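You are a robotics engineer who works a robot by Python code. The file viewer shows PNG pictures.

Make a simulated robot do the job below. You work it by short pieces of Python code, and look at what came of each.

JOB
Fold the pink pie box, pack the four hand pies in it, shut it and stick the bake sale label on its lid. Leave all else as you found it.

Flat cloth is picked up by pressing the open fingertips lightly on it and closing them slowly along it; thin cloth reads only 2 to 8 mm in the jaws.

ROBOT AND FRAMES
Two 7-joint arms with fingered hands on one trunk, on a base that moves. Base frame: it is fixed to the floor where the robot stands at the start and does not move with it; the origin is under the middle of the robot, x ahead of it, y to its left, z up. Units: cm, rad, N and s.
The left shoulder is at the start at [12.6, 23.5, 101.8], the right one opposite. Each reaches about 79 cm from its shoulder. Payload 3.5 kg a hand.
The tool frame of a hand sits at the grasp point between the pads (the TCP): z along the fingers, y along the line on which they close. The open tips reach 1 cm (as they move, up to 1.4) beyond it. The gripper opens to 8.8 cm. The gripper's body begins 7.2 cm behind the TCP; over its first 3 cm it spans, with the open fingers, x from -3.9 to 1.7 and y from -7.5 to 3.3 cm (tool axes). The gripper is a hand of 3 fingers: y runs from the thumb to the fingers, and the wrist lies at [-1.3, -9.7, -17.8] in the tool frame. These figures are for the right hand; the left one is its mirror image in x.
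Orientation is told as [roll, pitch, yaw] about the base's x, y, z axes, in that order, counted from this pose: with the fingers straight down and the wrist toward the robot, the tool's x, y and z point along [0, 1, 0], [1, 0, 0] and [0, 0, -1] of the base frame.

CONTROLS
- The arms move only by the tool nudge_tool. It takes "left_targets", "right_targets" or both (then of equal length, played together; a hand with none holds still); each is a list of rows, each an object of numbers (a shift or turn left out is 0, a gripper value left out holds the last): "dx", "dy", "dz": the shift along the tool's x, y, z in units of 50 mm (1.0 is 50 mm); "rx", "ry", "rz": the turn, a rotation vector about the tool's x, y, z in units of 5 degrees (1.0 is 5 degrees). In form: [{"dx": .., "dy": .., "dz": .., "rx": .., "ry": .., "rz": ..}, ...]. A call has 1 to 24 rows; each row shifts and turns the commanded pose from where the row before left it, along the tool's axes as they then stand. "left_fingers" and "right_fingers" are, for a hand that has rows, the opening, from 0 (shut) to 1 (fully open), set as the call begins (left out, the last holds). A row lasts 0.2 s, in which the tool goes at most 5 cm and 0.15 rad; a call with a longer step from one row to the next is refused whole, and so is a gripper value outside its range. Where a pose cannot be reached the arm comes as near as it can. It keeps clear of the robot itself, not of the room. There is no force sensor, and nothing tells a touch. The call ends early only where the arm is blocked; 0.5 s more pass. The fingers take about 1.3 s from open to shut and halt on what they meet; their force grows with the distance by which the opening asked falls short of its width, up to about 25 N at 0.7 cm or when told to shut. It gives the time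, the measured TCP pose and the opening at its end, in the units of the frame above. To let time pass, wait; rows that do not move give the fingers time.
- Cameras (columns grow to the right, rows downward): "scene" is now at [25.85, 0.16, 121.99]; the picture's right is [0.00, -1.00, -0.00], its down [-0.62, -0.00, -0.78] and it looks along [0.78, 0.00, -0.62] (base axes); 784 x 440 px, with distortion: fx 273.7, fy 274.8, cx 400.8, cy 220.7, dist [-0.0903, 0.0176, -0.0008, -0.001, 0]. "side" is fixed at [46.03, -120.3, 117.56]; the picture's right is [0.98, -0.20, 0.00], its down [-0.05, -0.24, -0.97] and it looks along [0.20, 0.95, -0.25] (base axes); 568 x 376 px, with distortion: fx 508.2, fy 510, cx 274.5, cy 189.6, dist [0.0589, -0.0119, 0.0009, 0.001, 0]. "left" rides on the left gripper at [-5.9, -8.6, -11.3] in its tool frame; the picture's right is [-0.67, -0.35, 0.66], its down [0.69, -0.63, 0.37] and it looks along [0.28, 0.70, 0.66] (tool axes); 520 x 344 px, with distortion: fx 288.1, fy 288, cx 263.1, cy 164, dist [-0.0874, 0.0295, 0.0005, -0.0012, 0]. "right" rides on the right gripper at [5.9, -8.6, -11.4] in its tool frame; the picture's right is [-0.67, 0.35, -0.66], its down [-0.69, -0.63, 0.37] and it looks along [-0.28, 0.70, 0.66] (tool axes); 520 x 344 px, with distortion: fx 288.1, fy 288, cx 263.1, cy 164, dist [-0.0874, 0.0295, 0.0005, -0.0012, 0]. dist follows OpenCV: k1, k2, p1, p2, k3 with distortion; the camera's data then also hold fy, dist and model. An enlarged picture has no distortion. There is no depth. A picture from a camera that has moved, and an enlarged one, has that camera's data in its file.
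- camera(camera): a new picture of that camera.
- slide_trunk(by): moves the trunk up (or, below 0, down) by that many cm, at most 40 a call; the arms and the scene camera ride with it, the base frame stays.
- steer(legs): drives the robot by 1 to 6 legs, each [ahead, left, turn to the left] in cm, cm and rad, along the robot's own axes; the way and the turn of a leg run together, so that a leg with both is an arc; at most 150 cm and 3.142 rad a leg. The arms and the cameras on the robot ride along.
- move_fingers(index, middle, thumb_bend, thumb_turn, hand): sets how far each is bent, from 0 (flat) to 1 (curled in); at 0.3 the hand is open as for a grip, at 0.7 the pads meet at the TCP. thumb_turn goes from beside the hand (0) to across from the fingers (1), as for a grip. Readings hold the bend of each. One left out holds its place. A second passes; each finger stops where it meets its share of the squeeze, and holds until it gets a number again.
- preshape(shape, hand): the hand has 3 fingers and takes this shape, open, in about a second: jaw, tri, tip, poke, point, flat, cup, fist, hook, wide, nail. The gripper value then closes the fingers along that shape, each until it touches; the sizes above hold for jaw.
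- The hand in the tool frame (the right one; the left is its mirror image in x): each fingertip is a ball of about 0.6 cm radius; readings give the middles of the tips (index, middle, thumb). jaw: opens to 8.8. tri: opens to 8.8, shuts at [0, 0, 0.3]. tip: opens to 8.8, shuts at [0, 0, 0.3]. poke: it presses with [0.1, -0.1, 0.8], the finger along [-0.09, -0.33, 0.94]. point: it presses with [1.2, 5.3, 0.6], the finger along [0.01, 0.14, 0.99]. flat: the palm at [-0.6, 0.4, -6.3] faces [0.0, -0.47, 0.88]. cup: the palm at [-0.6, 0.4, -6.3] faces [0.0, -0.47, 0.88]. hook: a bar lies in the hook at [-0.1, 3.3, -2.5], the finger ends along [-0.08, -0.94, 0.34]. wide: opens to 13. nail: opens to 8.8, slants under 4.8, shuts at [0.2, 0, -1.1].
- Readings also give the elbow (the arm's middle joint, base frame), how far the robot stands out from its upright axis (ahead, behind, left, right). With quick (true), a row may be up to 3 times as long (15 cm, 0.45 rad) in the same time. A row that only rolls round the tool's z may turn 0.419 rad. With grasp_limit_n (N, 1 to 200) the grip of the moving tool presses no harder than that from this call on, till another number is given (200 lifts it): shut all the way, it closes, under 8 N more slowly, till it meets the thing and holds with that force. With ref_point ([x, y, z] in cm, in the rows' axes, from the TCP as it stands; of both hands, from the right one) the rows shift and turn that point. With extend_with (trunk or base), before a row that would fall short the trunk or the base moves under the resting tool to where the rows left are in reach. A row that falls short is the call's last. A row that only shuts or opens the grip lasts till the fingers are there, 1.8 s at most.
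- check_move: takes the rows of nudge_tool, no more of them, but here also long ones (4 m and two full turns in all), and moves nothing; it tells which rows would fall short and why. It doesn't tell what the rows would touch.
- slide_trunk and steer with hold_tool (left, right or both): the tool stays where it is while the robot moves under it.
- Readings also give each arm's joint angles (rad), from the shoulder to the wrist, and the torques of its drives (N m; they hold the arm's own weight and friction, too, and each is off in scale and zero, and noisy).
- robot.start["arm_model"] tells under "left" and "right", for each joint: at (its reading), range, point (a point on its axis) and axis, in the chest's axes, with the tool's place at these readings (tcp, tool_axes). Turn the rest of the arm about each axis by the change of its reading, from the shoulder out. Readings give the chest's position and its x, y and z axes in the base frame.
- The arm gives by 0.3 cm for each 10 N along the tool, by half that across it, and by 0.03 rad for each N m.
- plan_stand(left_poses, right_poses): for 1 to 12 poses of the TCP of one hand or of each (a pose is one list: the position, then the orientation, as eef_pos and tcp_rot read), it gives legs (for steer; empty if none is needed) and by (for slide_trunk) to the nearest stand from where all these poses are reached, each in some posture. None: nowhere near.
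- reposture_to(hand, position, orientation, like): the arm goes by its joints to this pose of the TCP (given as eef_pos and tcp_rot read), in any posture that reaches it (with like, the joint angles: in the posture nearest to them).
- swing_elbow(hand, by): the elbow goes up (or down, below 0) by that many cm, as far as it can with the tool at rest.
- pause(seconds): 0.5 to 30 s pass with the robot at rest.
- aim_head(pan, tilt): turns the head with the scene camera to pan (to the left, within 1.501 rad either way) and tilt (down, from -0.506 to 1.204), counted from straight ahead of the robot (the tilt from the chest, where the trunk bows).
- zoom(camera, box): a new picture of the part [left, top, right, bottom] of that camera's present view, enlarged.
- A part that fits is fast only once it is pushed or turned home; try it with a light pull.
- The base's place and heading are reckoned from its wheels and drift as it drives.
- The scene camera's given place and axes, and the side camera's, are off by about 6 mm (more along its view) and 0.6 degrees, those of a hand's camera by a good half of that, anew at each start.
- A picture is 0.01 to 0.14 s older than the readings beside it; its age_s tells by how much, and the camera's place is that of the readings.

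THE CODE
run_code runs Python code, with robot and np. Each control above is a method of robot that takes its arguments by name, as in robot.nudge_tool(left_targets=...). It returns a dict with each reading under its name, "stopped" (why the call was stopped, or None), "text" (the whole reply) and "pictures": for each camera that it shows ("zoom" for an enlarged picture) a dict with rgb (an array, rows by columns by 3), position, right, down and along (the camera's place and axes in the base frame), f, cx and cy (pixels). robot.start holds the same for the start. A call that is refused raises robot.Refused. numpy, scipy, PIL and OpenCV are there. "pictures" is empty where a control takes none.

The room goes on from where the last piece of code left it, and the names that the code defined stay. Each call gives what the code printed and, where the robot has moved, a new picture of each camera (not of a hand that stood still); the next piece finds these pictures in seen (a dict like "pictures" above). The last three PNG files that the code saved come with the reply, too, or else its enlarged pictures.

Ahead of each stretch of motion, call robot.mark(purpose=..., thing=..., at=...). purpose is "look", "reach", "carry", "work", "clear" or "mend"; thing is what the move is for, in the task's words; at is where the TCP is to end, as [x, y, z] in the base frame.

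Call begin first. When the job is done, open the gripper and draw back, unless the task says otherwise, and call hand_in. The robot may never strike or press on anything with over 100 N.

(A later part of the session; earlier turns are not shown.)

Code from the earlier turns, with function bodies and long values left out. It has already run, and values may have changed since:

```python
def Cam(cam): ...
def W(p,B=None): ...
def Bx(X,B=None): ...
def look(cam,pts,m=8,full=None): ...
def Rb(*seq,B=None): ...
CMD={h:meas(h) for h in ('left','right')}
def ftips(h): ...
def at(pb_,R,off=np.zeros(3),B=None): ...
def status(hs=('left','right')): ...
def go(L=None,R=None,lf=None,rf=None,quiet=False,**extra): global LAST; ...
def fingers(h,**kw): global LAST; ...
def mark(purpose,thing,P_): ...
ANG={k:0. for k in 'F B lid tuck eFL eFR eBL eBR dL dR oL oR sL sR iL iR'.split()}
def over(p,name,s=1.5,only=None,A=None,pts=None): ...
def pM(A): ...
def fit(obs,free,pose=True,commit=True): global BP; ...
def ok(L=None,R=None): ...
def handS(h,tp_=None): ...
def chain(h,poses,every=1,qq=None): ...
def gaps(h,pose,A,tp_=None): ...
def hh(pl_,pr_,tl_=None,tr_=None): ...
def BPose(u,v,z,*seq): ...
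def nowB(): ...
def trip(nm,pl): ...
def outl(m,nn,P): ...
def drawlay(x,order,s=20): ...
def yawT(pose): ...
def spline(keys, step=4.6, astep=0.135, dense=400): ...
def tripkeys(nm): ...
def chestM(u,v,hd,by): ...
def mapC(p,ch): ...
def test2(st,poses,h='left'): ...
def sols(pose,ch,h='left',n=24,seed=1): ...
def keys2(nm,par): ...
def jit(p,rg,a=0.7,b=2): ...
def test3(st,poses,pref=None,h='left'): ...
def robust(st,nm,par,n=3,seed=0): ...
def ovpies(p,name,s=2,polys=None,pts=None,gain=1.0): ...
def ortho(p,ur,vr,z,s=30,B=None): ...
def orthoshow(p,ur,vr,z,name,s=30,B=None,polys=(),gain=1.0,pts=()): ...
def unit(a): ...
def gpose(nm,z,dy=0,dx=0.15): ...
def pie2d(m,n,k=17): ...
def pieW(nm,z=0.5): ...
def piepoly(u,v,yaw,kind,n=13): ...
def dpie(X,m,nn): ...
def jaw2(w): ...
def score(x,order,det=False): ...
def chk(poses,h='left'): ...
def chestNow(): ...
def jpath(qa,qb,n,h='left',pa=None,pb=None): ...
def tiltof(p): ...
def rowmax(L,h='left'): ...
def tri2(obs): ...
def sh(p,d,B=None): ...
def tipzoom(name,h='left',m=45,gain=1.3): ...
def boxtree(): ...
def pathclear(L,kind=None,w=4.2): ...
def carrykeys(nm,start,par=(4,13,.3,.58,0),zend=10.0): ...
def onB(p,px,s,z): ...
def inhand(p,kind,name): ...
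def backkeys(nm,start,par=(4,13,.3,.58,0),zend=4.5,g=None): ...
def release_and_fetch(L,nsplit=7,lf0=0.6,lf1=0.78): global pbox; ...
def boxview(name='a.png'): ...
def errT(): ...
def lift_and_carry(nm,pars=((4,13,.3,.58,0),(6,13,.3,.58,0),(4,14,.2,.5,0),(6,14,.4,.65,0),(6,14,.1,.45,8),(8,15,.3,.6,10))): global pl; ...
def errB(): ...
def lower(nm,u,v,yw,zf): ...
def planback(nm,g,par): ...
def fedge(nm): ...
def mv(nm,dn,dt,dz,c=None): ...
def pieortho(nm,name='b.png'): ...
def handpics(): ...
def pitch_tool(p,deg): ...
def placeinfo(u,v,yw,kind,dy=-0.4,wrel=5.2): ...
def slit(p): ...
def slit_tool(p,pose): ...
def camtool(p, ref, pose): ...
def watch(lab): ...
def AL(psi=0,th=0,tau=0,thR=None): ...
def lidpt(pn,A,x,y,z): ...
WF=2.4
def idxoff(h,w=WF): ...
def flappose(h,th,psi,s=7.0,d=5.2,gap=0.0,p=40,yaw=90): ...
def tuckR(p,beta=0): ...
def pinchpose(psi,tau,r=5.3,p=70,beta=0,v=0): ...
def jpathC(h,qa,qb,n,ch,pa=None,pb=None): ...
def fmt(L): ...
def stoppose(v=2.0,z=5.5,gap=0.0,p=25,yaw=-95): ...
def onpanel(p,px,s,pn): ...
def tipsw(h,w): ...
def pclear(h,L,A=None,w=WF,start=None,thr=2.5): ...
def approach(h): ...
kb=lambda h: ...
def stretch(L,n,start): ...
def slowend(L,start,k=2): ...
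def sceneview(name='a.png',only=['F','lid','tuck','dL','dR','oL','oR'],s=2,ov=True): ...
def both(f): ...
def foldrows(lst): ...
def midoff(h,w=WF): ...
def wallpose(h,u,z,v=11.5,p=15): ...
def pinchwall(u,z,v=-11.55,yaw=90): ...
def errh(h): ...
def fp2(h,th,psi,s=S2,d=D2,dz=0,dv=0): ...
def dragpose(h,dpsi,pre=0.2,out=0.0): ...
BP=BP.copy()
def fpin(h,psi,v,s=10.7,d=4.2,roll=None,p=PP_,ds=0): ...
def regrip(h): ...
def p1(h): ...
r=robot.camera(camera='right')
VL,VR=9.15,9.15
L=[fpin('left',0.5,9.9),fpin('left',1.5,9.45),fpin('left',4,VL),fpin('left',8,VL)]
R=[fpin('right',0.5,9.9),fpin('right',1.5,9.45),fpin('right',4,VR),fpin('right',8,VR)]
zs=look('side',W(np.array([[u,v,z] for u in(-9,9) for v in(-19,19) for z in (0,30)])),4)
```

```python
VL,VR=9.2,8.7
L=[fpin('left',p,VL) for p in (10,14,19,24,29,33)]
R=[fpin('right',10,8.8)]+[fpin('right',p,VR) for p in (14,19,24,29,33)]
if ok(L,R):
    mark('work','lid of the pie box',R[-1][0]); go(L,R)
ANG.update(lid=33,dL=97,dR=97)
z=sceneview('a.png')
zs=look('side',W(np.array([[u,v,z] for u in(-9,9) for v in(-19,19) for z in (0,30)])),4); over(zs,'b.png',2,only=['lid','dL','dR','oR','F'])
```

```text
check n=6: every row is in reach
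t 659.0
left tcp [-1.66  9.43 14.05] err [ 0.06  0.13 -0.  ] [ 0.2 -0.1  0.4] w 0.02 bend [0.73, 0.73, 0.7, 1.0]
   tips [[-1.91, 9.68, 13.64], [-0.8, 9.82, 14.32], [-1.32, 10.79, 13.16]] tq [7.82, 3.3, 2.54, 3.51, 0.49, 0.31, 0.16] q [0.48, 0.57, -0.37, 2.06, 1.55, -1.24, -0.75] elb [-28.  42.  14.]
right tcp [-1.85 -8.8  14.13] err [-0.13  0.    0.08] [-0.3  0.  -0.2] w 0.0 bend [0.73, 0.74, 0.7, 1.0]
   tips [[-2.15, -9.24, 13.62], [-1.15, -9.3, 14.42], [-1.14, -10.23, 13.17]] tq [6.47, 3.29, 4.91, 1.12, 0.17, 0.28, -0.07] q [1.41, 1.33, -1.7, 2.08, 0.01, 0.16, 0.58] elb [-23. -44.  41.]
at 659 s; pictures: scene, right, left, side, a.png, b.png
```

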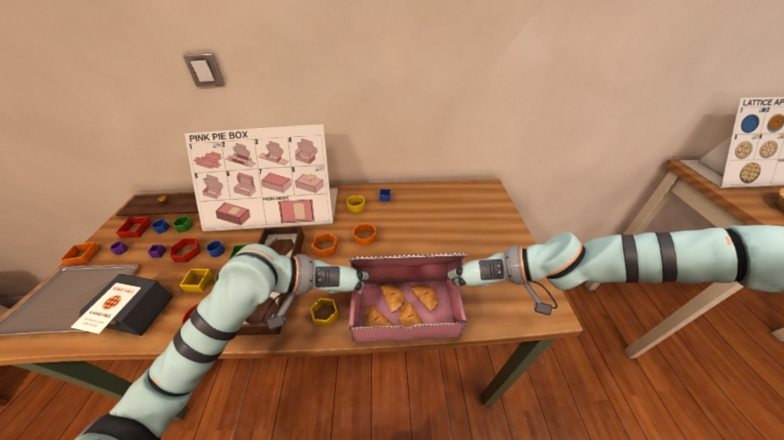

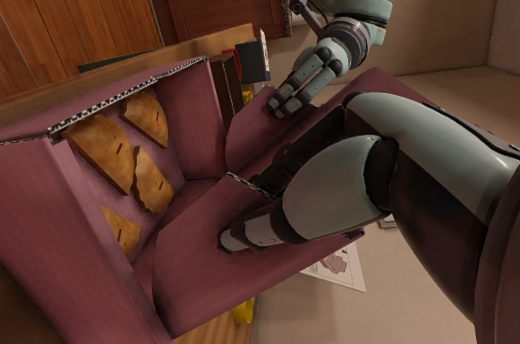

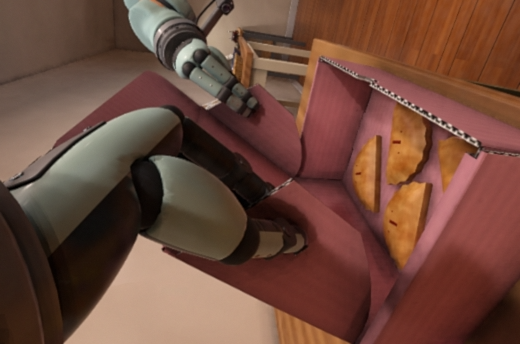

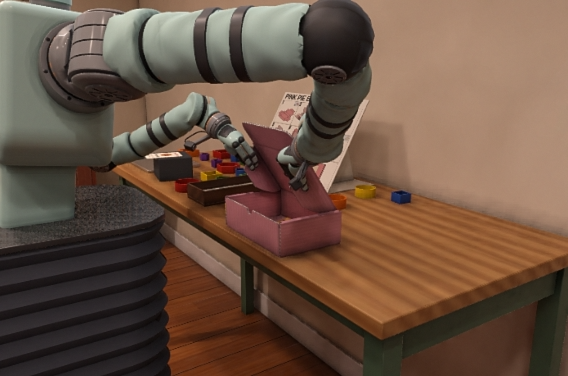

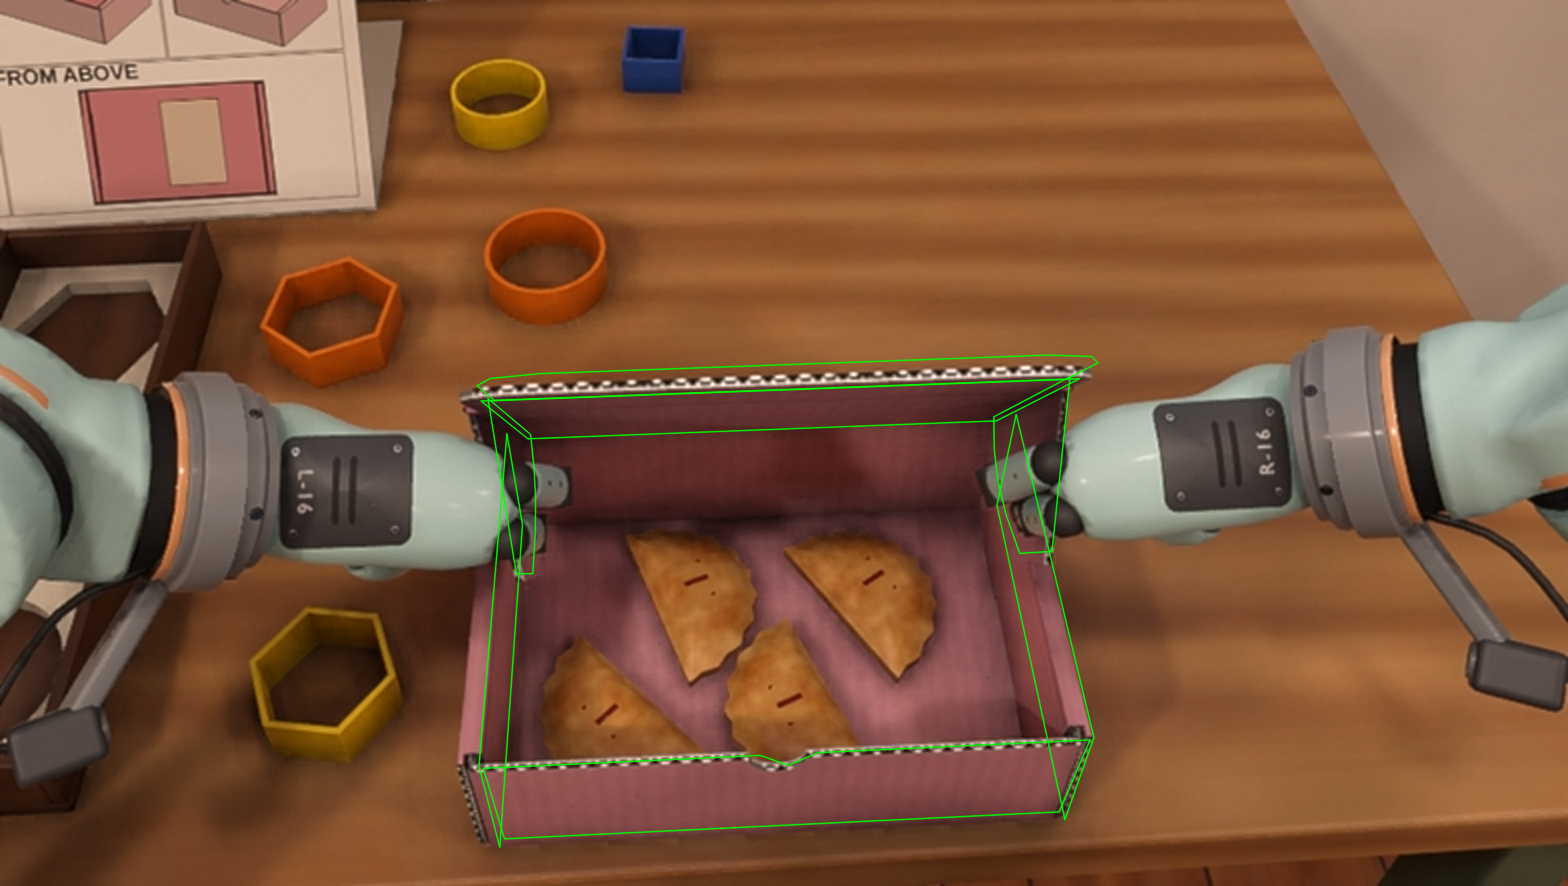

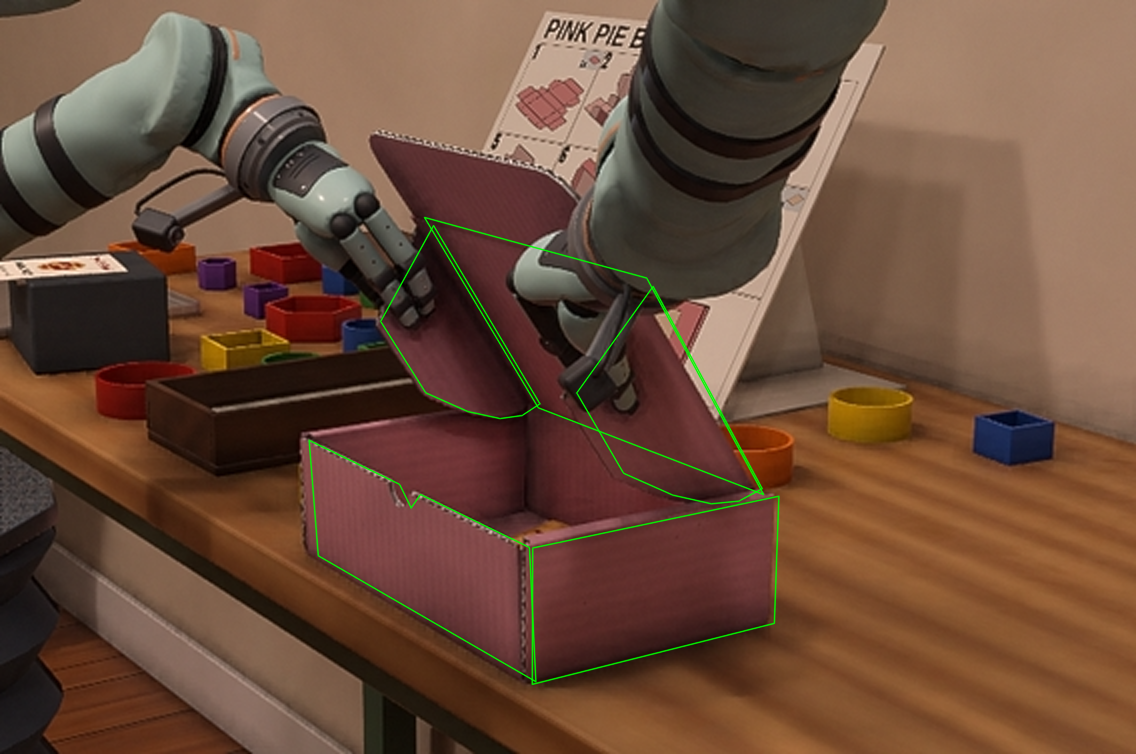

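```python
def fp(h,psi,**k): return fpin(h,psi,k.pop('v',VL if h=='left' else VR),**k)
L=[fp('left',p) for p in (38,43,48,53,57)]
R=[fp('right',p) for p in (38,43,48,53,57)]
ok(L,R)
for h,X in(('left',L),('right',R)):
    print(h,gaps(h,X[-1],AL(59,96),ftips(h)))
    cam=X[-1][0]+X[-1][1]@np.array([-5.9 if h=='left' else 5.9,-8.6,-11.3]); print('cam',Bx(cam).round(1),'wrist',Bx(X[-1][0]+X[-1][1]@np.array([1.3 if h=='left' else -1.3,-9.7,-17.8])).round(1))
    Y=X+[fp(h,57,v=10.4,ds=2),fp(h,57,v=10.8,ds=4),fp(h,57,v=16,ds=4.5)]
    print(chk(Y,h))
```

```text
check n=5: every row is in reach
left {'thumb/dL': -0.21, 'index/dL': 0.04, 'middle/dL': 0.04, 'palm/tuck': 0.82, 'middle/tuck': 1.17, 'middle/lid': 1.6}
cam [-13.4  21.2   8.8] wrist [-14.3  24.5  18. ]
ok
right {'thumb/dR': -0.48, 'index/dR': 0.31, 'middle/dR': 0.4, 'palm/tuck': 0.7, 'middle/tuck': 1.17}
cam [-13.4 -20.7   8.8] wrist [-14.3 -24.   18. ]
ok
at 659 s; pictures: scene, side
```

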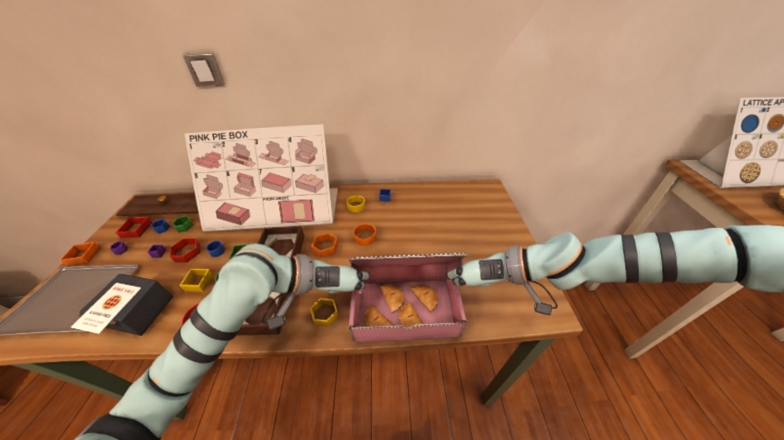

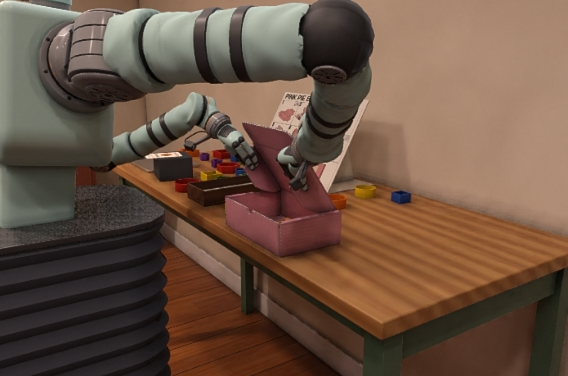

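```python
mark('work','lid of the pie box',R[-1][0]); g1=go(L,R)
if g1:
    L=[fp('left',57,v=9.7),fp('left',57,v=10.3),fp('left',57,v=10.5)]; R=[fp('right',57,v=9.2),fp('right',57,v=9.7),fp('right',57,v=9.9)]
    mark('clear','dust flaps of the pie box',R[-1][0]); go(L,R,lf=0.3,rf=0.3)
ANG.update(lid=45,dL=92,dR=92)
z=sceneview('a.png')
zs=look('side',W(np.array([[u,v,z] for u in(-9,9) for v in(-19,19) for z in (0,30)])),4); over(zs,'b.png',2,only=['lid','tuck','dL','dR','oR','F'])
```

```text
t 660.5
left tcp [-3.75  9.35  9.73] err [0.   0.05 0.12] [ 0.3 -0.5  0.3] w 0.02 bend [0.73, 0.74, 0.7, 1.0]
   tips [[-3.81, 9.59, 9.26], [-3.03, 9.86, 10.25], [-3.13, 10.68, 9.08]] tq [3.92, 1.71, 0.92, 4.24, 0.39, 0.02, 0.22] q [0.16, 0.44, -0.36, 2.12, 1.31, -0.94, -1.43] elb [-38.  39.  10.]
right tcp [-3.89 -8.82  9.82] err [-0.13 -0.02  0.21] [-0.2 -0.2 -0.4] w 0.0 bend [0.73, 0.74, 0.7, 1.0]
   tips [[-4.08, -9.36, 9.27], [-3.37, -9.33, 10.38], [-2.85, -10.26, 9.23]] tq [5.34, 5.07, 4.57, 3.28, -0.01, 0.5, -0.09] q [0.63, 1.22, -1.07, 2.13, -0.24, -0.0, 0.18] elb [-30. -46.  28.]
t 661.6
left tcp [-3.66 10.65  9.63] err [0.09 0.05 0.02] [ 0.1 -0.3  0.1] w 2.46 bend [0.6, 0.6, 0.57, 1.0]
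   tips [[-4.24, 8.98, 9.54], [-3.52, 8.97, 10.57], [-2.84, 12.72, 8.9]] tq [4.87, 2.92, 2.69, 4.59, 0.23, 0.39, 0.12] q [0.16, 0.48, -0.34, 2.11, 1.37, -0.93, -1.46] elb [-38.  41.  11.]
right tcp [ -3.9  -10.     9.72] err [-0.14  0.    0.11] [-0.1 -0.  -0.2] w 2.2 bend [0.61, 0.64, 0.59, 1.0]
   tips [[-4.68, -8.32, 9.48], [-3.86, -8.61, 10.27], [-2.92, -11.92, 9.06]] tq [4.69, 7.1, 4.42, 2.45, 0.06, 0.2, -0.04] q [0.6, 1.25, -1.04, 2.12, -0.25, 0.05, 0.16] elb [-30. -47.  28.]
at 662 s; pictures: scene, right, left, side, a.png, b.png
```

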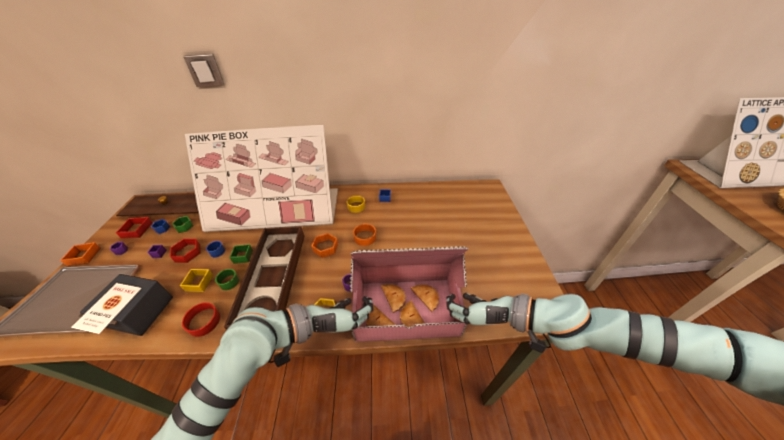

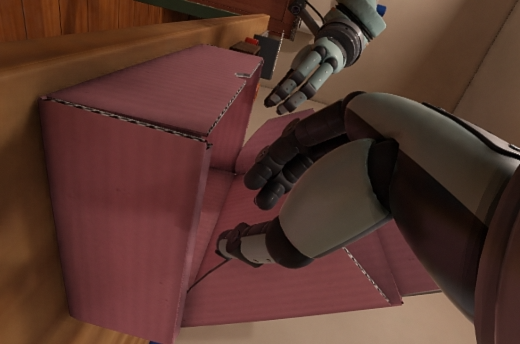

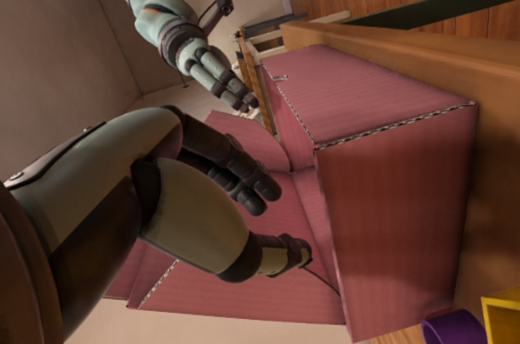

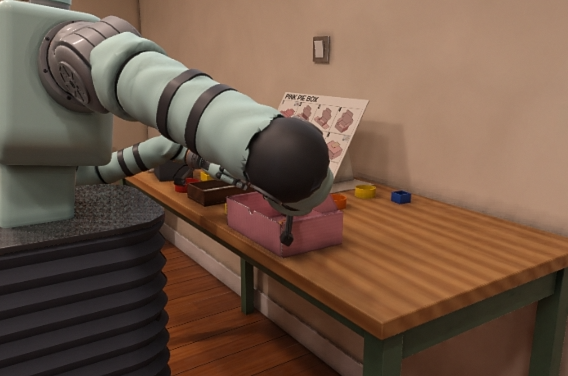

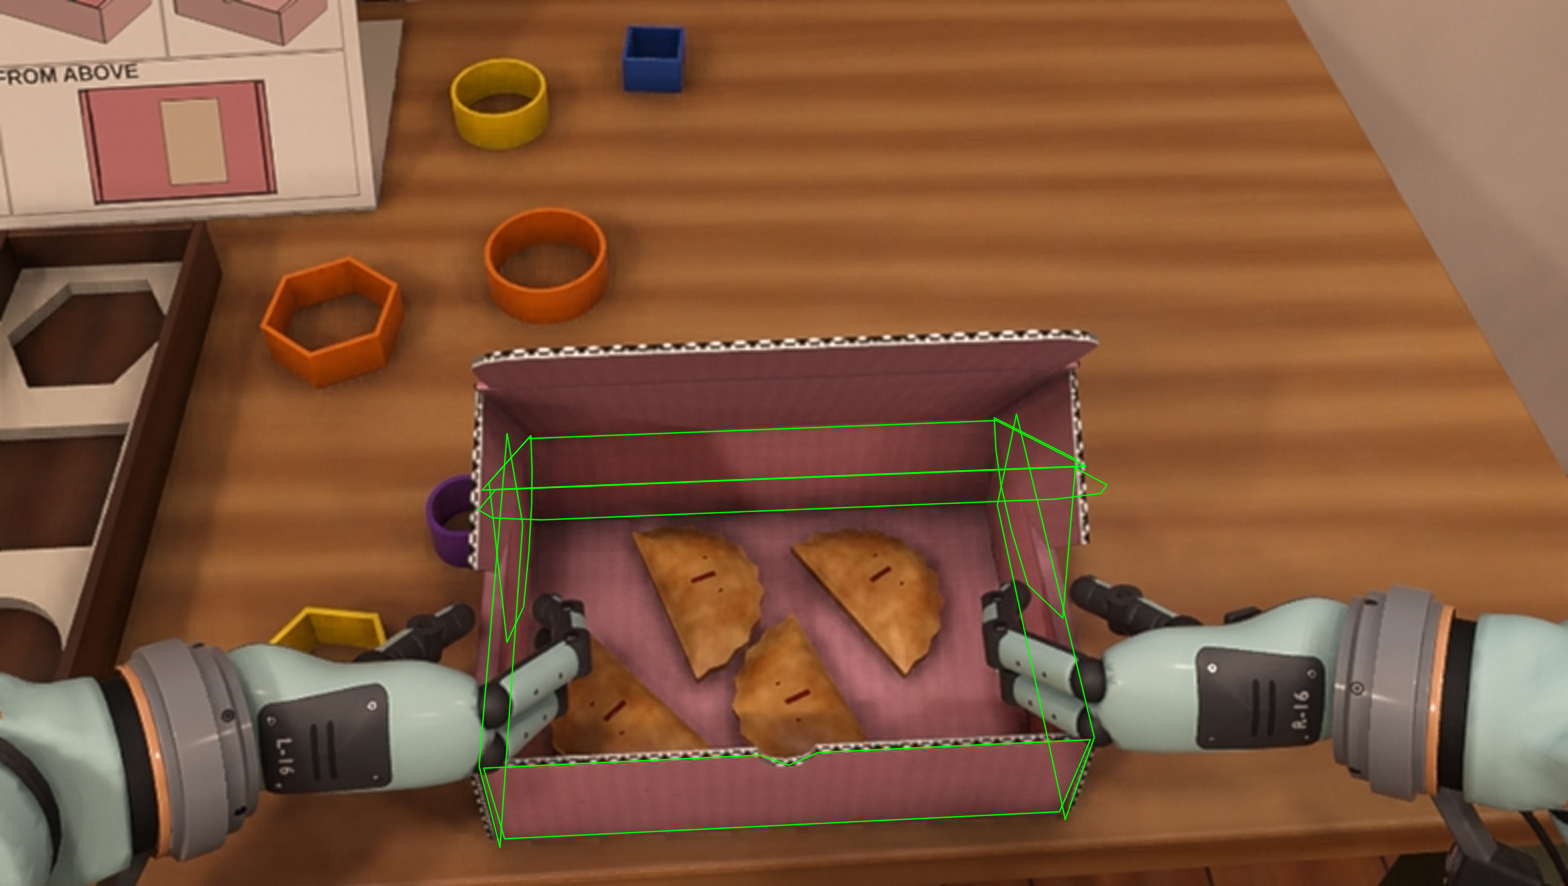

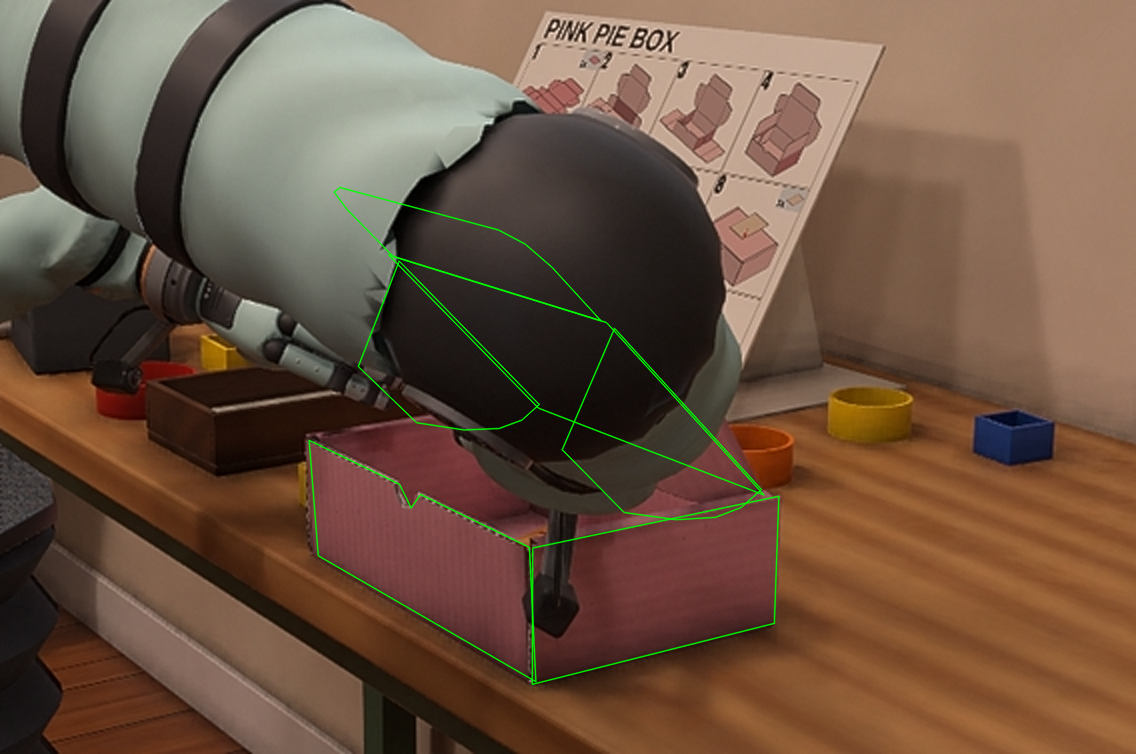

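```python
ANG.update(lid=31,dL=88,dR=88)
ZS=sceneview('a.png',ov=False)
zl=look('left',W(np.array([[7.7,11,7],[0,11,7],[0,11,12],[7.7,11,12]])),3); over(zl,'b.png',1.5,only=[])
zr=look('right',W(np.array([[7.7,-11,7],[0,-11,7],[0,-11,12],[7.7,-11,12]])),3); over(zr,'c.png',1.5,only=[])
```

```text
at 662 s; pictures: a.png, b.png, c.png
```

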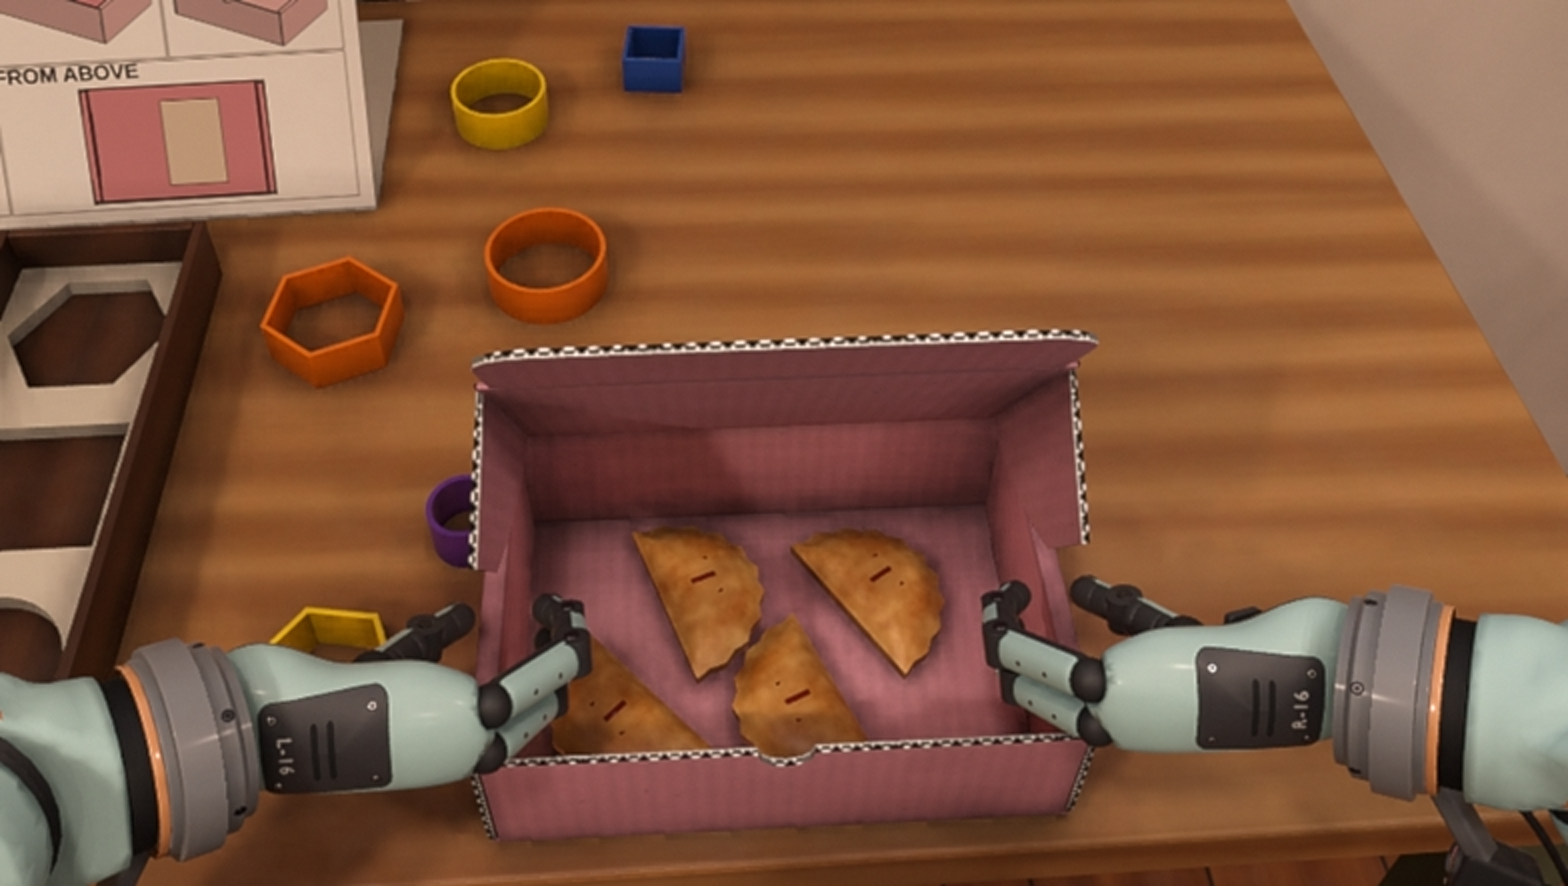

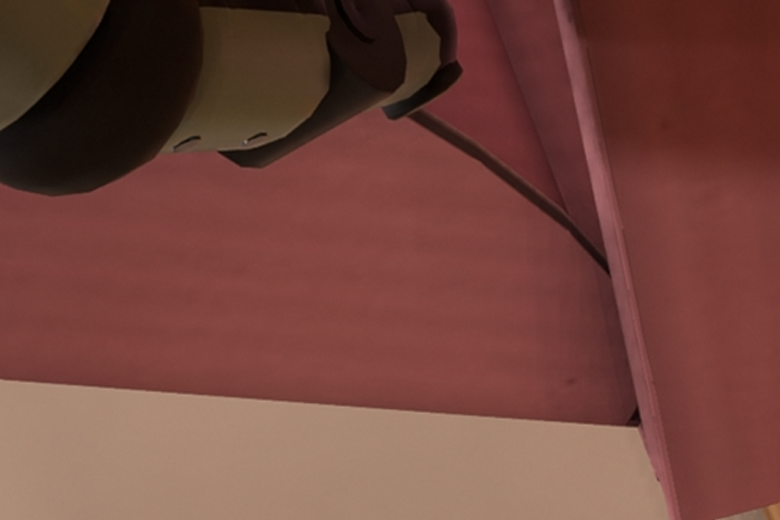

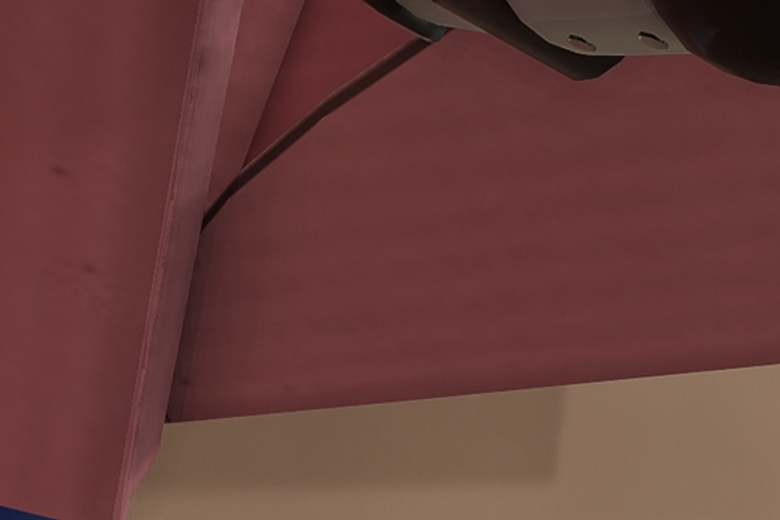

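```python
obs=[(ZS,2,[('oL',(-7.8,11.9,-0.15),(488,838)),('oR',(-7.8,-11.9,-0.15),(1071,812)),('lid',(29.6,10.75,0),(479,388)),('lid',(29.6,-10.75,0),(1077,367)),('lid',(14.72,10.72,0),(528,436)),('lid',(14.72,-10.72,0),(996,418)),('dL',(26.8,16.9,0),(477,568)),('dR',(26.8,-16.9,0),(1083,542))])]
BPold=BP.copy()
fit(obs,['lid','dL','dR'])
over(ZS,'a.png',2,only=['F','lid','tuck','dL','dR','oL','oR'])
pl=Cam('left'); pr=Cam('right')
over(pl,'b.png',2,only=['F','lid','tuck','dL','oL']); over(pr,'c.png',2,only=['F','lid','tuck','dR','oR'])
print(WF)
```

```text
pose in T [-6.73 12.25  0.  ] rot -0.6 {'lid': 32.1, 'dL': 84.5, 'dR': 85.4} res [0.28 0.22 0.04 0.04 0.1  0.05 0.09 0.  ]
2.4
at 662 s; pictures: a.png, b.png, c.png
```

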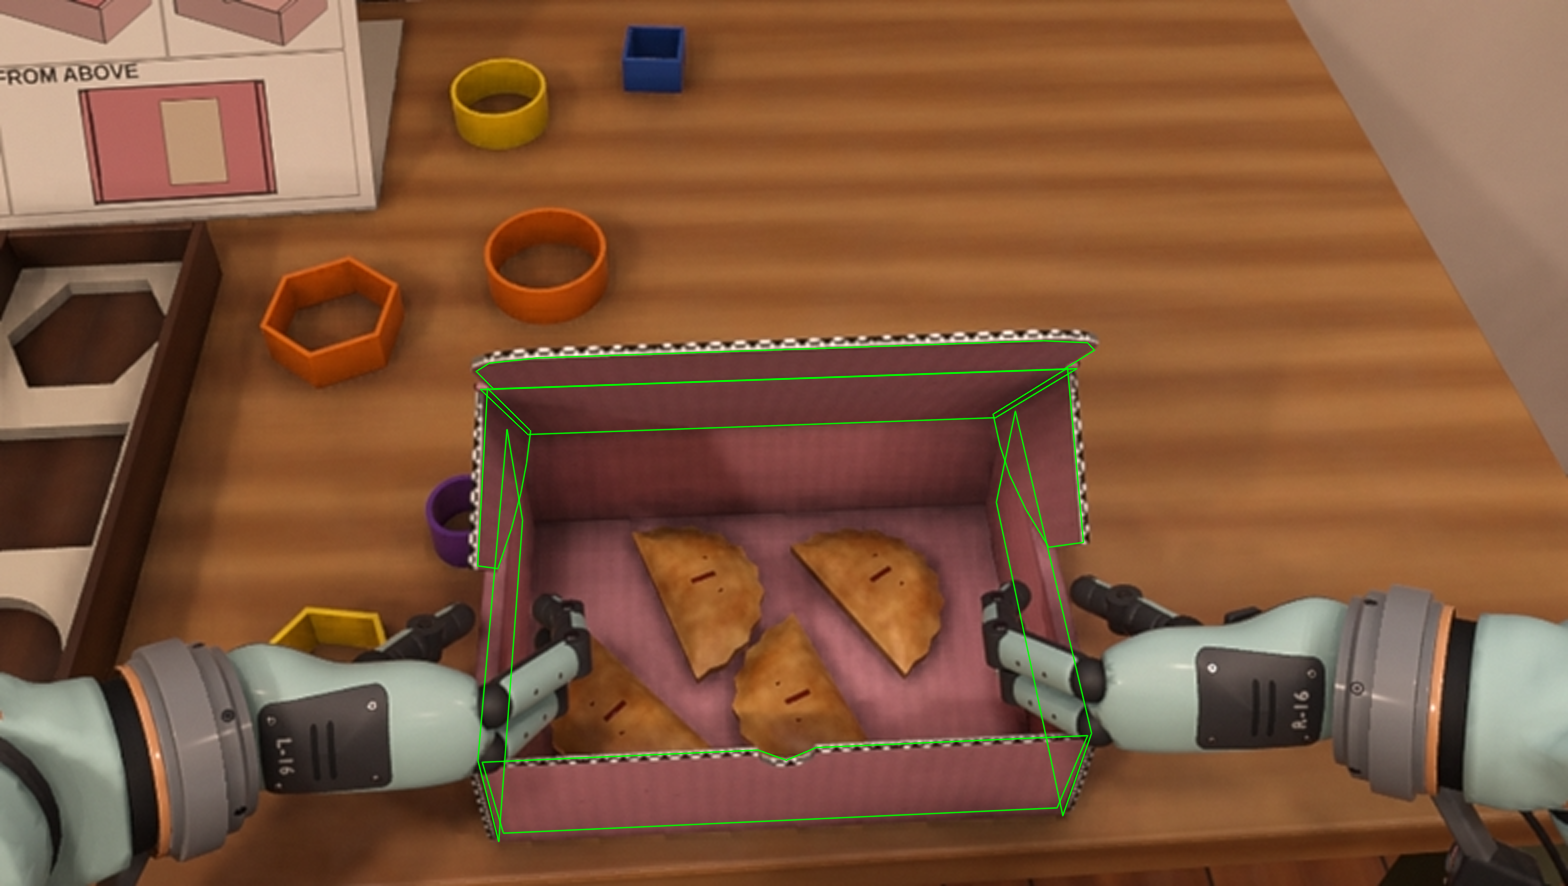

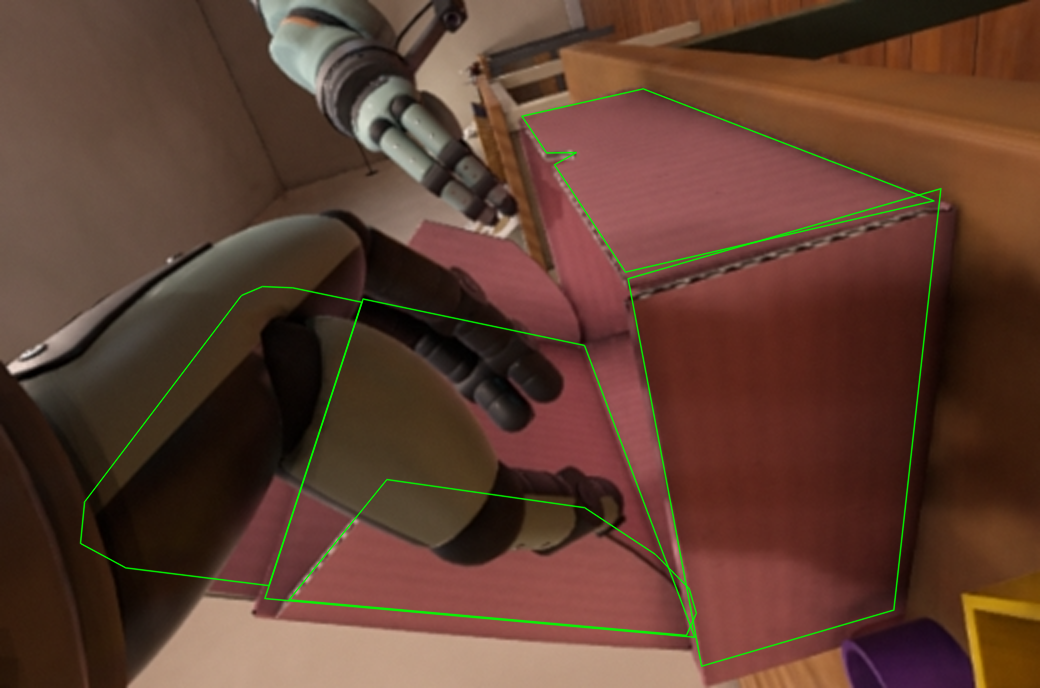

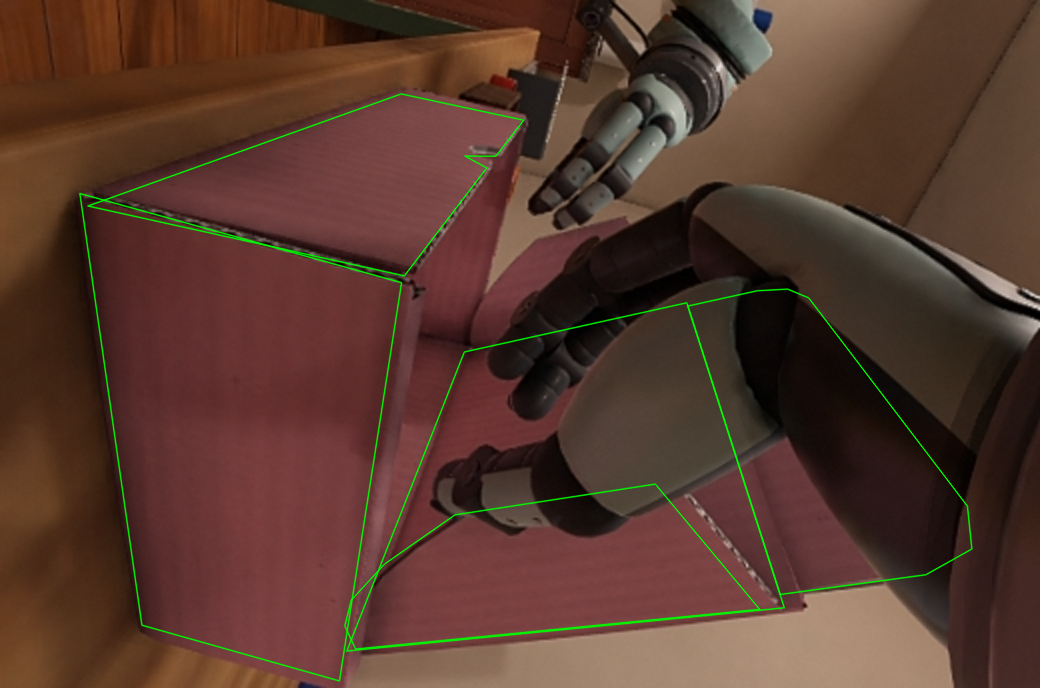

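```python
print(robot.start['arm_model']['right'].keys() if isinstance(robot.start['arm_model']['right'],dict) else type(robot.start['arm_model']['right']))
am=robot.start['arm_model']['right']
print([j['range'] for j in am['joints']] if 'joints' in am else am)
def pathA(pm,beta,r=4.6,p0=62):
    keys=[CMD['right'],BPose(-6,-15,11.5,'y',-25,'z',90,'y',-57),BPose(-11,-11,19,'y',-50,'z',60,'y',-30),pinchpose(32,0,10,p0,beta),pinchpose(32,0,r,p0,beta)]
    A1=spline(keys)
    A2=spline([keys[-1],pinchpose(35,12,r,(p0+pm)/2+3,beta),pinchpose(35,28,r,pm,beta),pinchpose(36,50,r,pm,beta),pinchpose(36,70,r,pm,beta),pinchpose(36,88,r,pm,beta)],step=1.0,astep=0.1)
    return A1,A2
for pm in (85,95,105):
    for beta in (15,30,45):
        A1,A2=pathA(pm,beta); X=A1+A2; X=[X[i] for i in sorted(set(np.round(np.linspace(0,len(X)-1,24)).astype(int)))]
        print(pm,beta,len(A1),len(A2),chk(X,'right'))
```

```text
dict_keys(['at', 'range', 'point', 'axis', 'slides', 'tcp', 'tool_axes'])
{'at': [2.53177, 1.02974, -1.29294, 2.19178, -2.06926, 1.98688, -2.07048], 'range': [[-1.15192, 2.96706], [-0.40143, 2.56563], [-2.56563, 2.56563], [0.03491, 2.51327], [-2.86234, 2.86234], [-2.86234, 2.86234], [-3.00197, 3.00197]], 'point': [[3.59, -17.4, 0.01], [4.72, -23.07, 3.47], [8.55, -27.2, 10.54], [17.89, -34.27, 28.3], [17.91, -24.83, 30.0], [15.34, -5.65, 28.14], [19.87, -5.64, 25.02]], 'axis': [[-0.0008, -0.9556, 0.2946], [0.8218, -0.1685, -0.5442], [0.4241, -0.457, 0.7819], [-0.8947, -0.0775, 0.44], [-0.1325, 0.9866, -0.0957], [-0.0203, 0.4161, -0.9091], [0.8232, 0.0018, -0.5678]], 'slides': [False, False, False, False, False, False, False], 'tcp': [30.15, -4.35, 14.33], 'tool_axes': [[-0.0013, 1.0, 0.0013], [0.9489, 0.0008, 0.3157], [0.3157, 0.0016, -0.9489]]}
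85 15 16 10 row 11: j4; 2.3 cm and 0.122
85 30 15 10 ok
85 45 15 10 ok
95 15 16 11 row 11: j4; 2.3 cm and 0.122
95 30 15 11 ok
95 45 15 11 ok
105 15 16 13 row 10: j4; 2.3 cm and 0.122
105 30 15 13 ok
105 45 15 13 ok
at 662 s; pictures: scene, side
```

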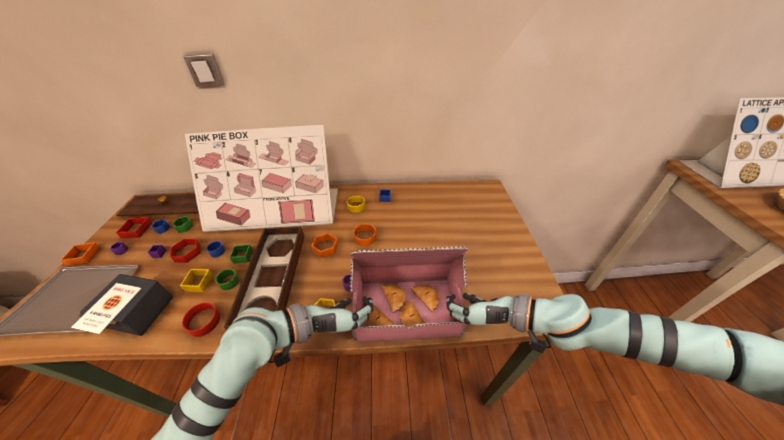

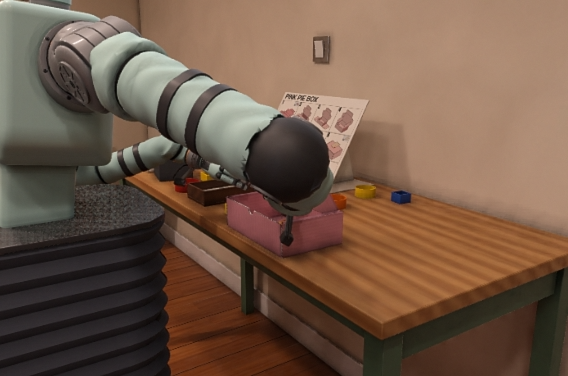

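```python
def thumbpose(psi,tau,r=4.6,p=20,beta=20,w=6.0,v=0,gap=0.0):
    return at(lidpt('tuck',AL(psi,88,tau),29.6+r,v,-0.9-gap),tuckR(p,beta),tipsw('right',w)[2])
def sidegaps(pose,psi,tau,w):
    # signed heights of hand spheres over the outer faces of lid and tuck
    S,rad,nm=handS('right',tipsw('right',w)); X=Bx(pose[0]+S@pose[1].T); M=pM(AL(psi,88,tau)); out={}
    for pn,x0,x1 in(('lid',14.72,29.6),('tuck',29.6,36.1)):
        Y=(np.linalg.inv(M[pn])@np.c_[X,np.ones(len(X))].T).T[:,:3]
        dx=np.maximum(np.maximum(x0-Y[:,0],Y[:,0]-x1),0); dz=Y[:,2]+0.15
        d=np.hypot(dx,dz)-0.15-rad
        for k in np.argsort(d):
            if d[k]<1.2: out.setdefault(nm[k]+'/'+pn,(round(float(d[k]),2),'out' if dz[k]<0 else 'in',round(float(Y[k,0]-x0),1)))
    return out
for psi,tau,p in[(32,0,62),(35,12,85),(35,28,100),(36,50,100),(36,70,100),(36,90,100),(36,95,105)]:
    P_=pinchpose(psi,tau,4.6,p,30); print(psi,tau,p,Bx(P_[0]).round(1),sidegaps(P_,psi,tau,0.1),'cam',Bx(P_[0]+P_[1]@[5.9,-8.6,-11.4]).round(0),'wr',Bx(P_[0]+P_[1]@[-1.3,-9.7,-17.8]).round(0))
print()
for psi,tau,p,w in[(33,48,0,8),(40,55,5,8),(48,70,10,8),(52,90,15,7),(56,105,25,6),(64,105,30,6),(70,103,32,6),(70,103,25,8)]:
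    P_=thumbpose(psi,tau,4.6,p,20,w); print(psi,tau,p,w,Bx(P_[0]).round(1),sidegaps(P_,psi,tau,w),{k:v for k,v in gaps('right',P_,AL(psi,88,tau),tipsw('right',w)).items() if '/F' in k})
```

```text
32 0 62 [-2.7 -0.1 23.7] {'index/tuck': (-0.3, 'out', 5.1), 'thumb/tuck': (-0.26, 'in', 4.3), 'middle/tuck': (0.03, 'out', 4.5)} cam [-18.  -1.  22.] wr [-20. -10.  22.]
35 12 85 [-4.3 -0.1 22.4] {'index/tuck': (-0.38, 'out', 5.2), 'thumb/tuck': (-0.31, 'in', 4.2), 'middle/tuck': (0.03, 'out', 4.6)} cam [-18.  -1.  15.] wr [-20. -10.  14.]
35 28 100 [-5.1 -0.1 21.3] {'index/tuck': (-0.37, 'out', 5.2), 'thumb/tuck': (-0.31, 'in', 4.2), 'middle/tuck': (0.03, 'out', 4.6)} cam [-16.  -1.  11.] wr [-18. -10.   9.]
36 50 100 [-5.8 -0.2 19.4] {'thumb/tuck': (-0.2, 'in', 4.4), 'index/tuck': (-0.17, 'out', 5.0), 'middle/tuck': (-0.02, 'out', 4.3)} cam [-17.  -1.   9.] wr [-19. -10.   7.]
36 70 100 [-5.6 -0.2 17.8] {'thumb/tuck': (-0.18, 'in', 4.7), 'middle/tuck': (-0.15, 'out', 4.1), 'index/tuck': (-0.07, 'out', 4.8)} cam [-17.  -1.   7.] wr [-19. -10.   6.]
36 90 100 [-5.  -0.1 16.3] {'middle/tuck': (-0.36, 'out', 3.9), 'thumb/tuck': (-0.35, 'in', 6.6), 'index/tuck': (-0.04, 'out', 4.6)} cam [-16.  -1.   6.] wr [-18. -10.   4.]
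36 95 105 [-4.7 -0.2 16. ] {'middle/tuck': (-0.36, 'out', 3.9), 'thumb/tuck': (-0.35, 'in', 6.6), 'index/tuck': (-0.04, 'out', 4.6)} cam [-15.  -1.   4.] wr [-16. -10.   3.]

33 48 0 8 [-0.1 -0.1 21.3] {'thumb/tuck': (-0.1, 'out', 4.6)} {}
40 55 5 8 [-1.8 -0.1 19.5] {'thumb/tuck': (-0.1, 'out', 4.6)} {}
48 70 10 8 [-3.2 -0.1 16.6] {'thumb/tuck': (-0.1, 'out', 4.6)} {}
52 90 15 7 [-3.5 -0.1 14.4] {'middle/lid': (1.07, 'out', 10.5), 'thumb/tuck': (-0.1, 'out', 4.6)} {}
56 105 25 6 [-3.7 -0.1 13.1] {'middle/lid': (0.67, 'out', 10.5), 'index/lid': (0.92, 'out', 10.9), 'thumb/tuck': (-0.1, 'out', 4.6)} {}
64 105 30 6 [-4.3 -0.1 11.3] {'middle/lid': (0.46, 'out', 10.2), 'index/lid': (0.73, 'out', 10.6), 'thumb/tuck': (-0.1, 'out', 4.6)} {}
70 103 32 6 [-4.7 -0.1  9.8] {'middle/lid': (0.13, 'out', 10.0), 'index/lid': (0.43, 'out', 10.3), 'thumb/tuck': (-0.1, 'out', 4.6)} {}
70 103 25 8 [-3.5 -0.1  9.9] {'middle/lid': (0.96, 'out', 7.9), 'thumb/lid': (0.97, 'in', 16.9), 'thumb/tuck': (-0.1, 'out', 4.6)} {}
at 662 s; pictures: none, as the robot has not moved
```

```python
def stop2(gap=0.0,dv=0,dz=0,p=14,roll=8,yaw=-87.7):
    return at([7.72+0.3+0.55+gap,-4.2+dv,6.0+dz],Rb('y',-p,'z',yaw,'y',roll),tipsw('left',8.8)[0])
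print('back wall outer',lidpt('B',ANG,14.0,0,-0.3),lidpt('B',ANG,8.0,0,-0.3))
S2=stop2(); print(Bx(S2[0]+tipsw('left',8.8)@S2[1].T).round(2))
L=spline([CMD['left'],BPose(-5,17,11.8,'y',-20,'z',-90,'y',-52),BPose(0,20.5,14,'y',-20,'z',-90,'y',-30),BPose(10,17,14,'y',-18,'z',-90,'y',-5),stop2(3.0,6,4),stop2(1.6,0.5,0.5),stop2(0.4)])
BETA=32
R=spline([CMD['right'],BPose(-7,-11,12.5,'y',-25,'z',86,'y',-55),BPose(-11,-8,19,'y',-45,'z',55,'y',-30),at(lidpt('tuck',AL(32,88,0),29.6+4.6,0,-0.15)+[-6,-1.5,1.5],tuckR(60,BETA+5),[0,0,.3]),at(lidpt('tuck',AL(32,88,0),29.6+4.6,0,-0.15)+[-2.5,0,1.6],tuckR(58,BETA),[0,0,.3]),pinchpose(32,0,4.6,58,BETA)])
print(len(L),len(R)); ok(L,R)
A=AL(32,85,0)
print('L',pclear('left',L,A,8.8),pclear('left',L[:3],A,3))
print('R',pclear('right',R,A,5.2))
for args in [(33,48,4.6,0,20,8),(48,70,4.6,10,20,8),(70,103,4.6,32,20,6)]:
    print(hh(S2,thumbpose(*args),tipsw('left',8.8),tipsw('right',args[-1])))
print(gaps('left',S2,A,tipsw('left',8.8)))
q=chain('left',L,3); q=chain('right',R,3)
```

```text
back wall outer [7.826 0.    6.228] [7.773 0.    0.229]
[[ 8.57 -4.2   6.  ]
 [ 9.92 -4.13  5.8 ]
 [ 8.34  5.52  3.61]]
12 14
check n=14: right hand would fall short: row 11 (row 11: joint 4 at its end (1 is at the shoulder); short by 0.7 cm and 0.052 rad; another posture of the arm reaches the last pose; with extend_with the robot looks for a place from which the rows are in reach)
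L [(0, 2.0, 'middle/dL'), (1, 1.1, 'middle/dL'), (2, 2.1, 'middle/dL'), (11, -0.4, 'cam/dL')] [(0, 1.3, 'middle/dL'), (1, 2.4, 'middle/dL')]
R [(0, 2.2, 'thumb/dR'), (12, 2.0, 'middle/tuck'), (13, 1.5, 'middle/tuck')]
(7.7, 'flange', 'index')
(7.43, 'palm', 'middle')
(8.65, 'palm', 'middle')
{'cam/lid': -0.66, 'thumb/B': 0.15, 'index/lid': 0.47, 'index/B': 0.49, 'thumb/lid': 1.17, 'cam/dL': 1.41}
0 [ 0.12  0.61 -0.26  2.16  1.55 -0.96 -1.44] 0.0 0.0
3 [ 0.4   0.86 -0.24  1.93  1.98 -1.17 -1.11] 0.0 0.0
6 [ 0.89  0.73 -0.49  1.33  2.22 -1.47 -0.86] 0.0 0.0
9 [ 1.21  0.37 -0.65  0.67  2.21 -1.55 -0.8 ] 0.0 0.0
11 [ 1.17  0.23 -0.71  0.65  2.11 -1.38 -0.82] 0.0 0.0
0 [ 0.44  1.3  -0.87  2.19 -0.22  0.18  0.12] 0.0 0.0
3 [ 0.13  1.17 -0.57  2.31 -0.06  0.2   0.16] 0.0 0.0
6 [-0.02  0.95 -0.44  2.37  0.08  0.14  0.24] 0.0 0.0
9 [-0.09  0.52 -0.34  2.48  0.64 -0.28 -0.02] 0.0 0.0
12 [-0.2  -0.37 -0.32  2.44  0.78 -0.83 -0.33] 0.0 0.0
13 [-0.08 -0.37 -0.24  2.31  0.74 -0.77 -0.32] 0.0 0.0
at 662 s; pictures: scene, side
```

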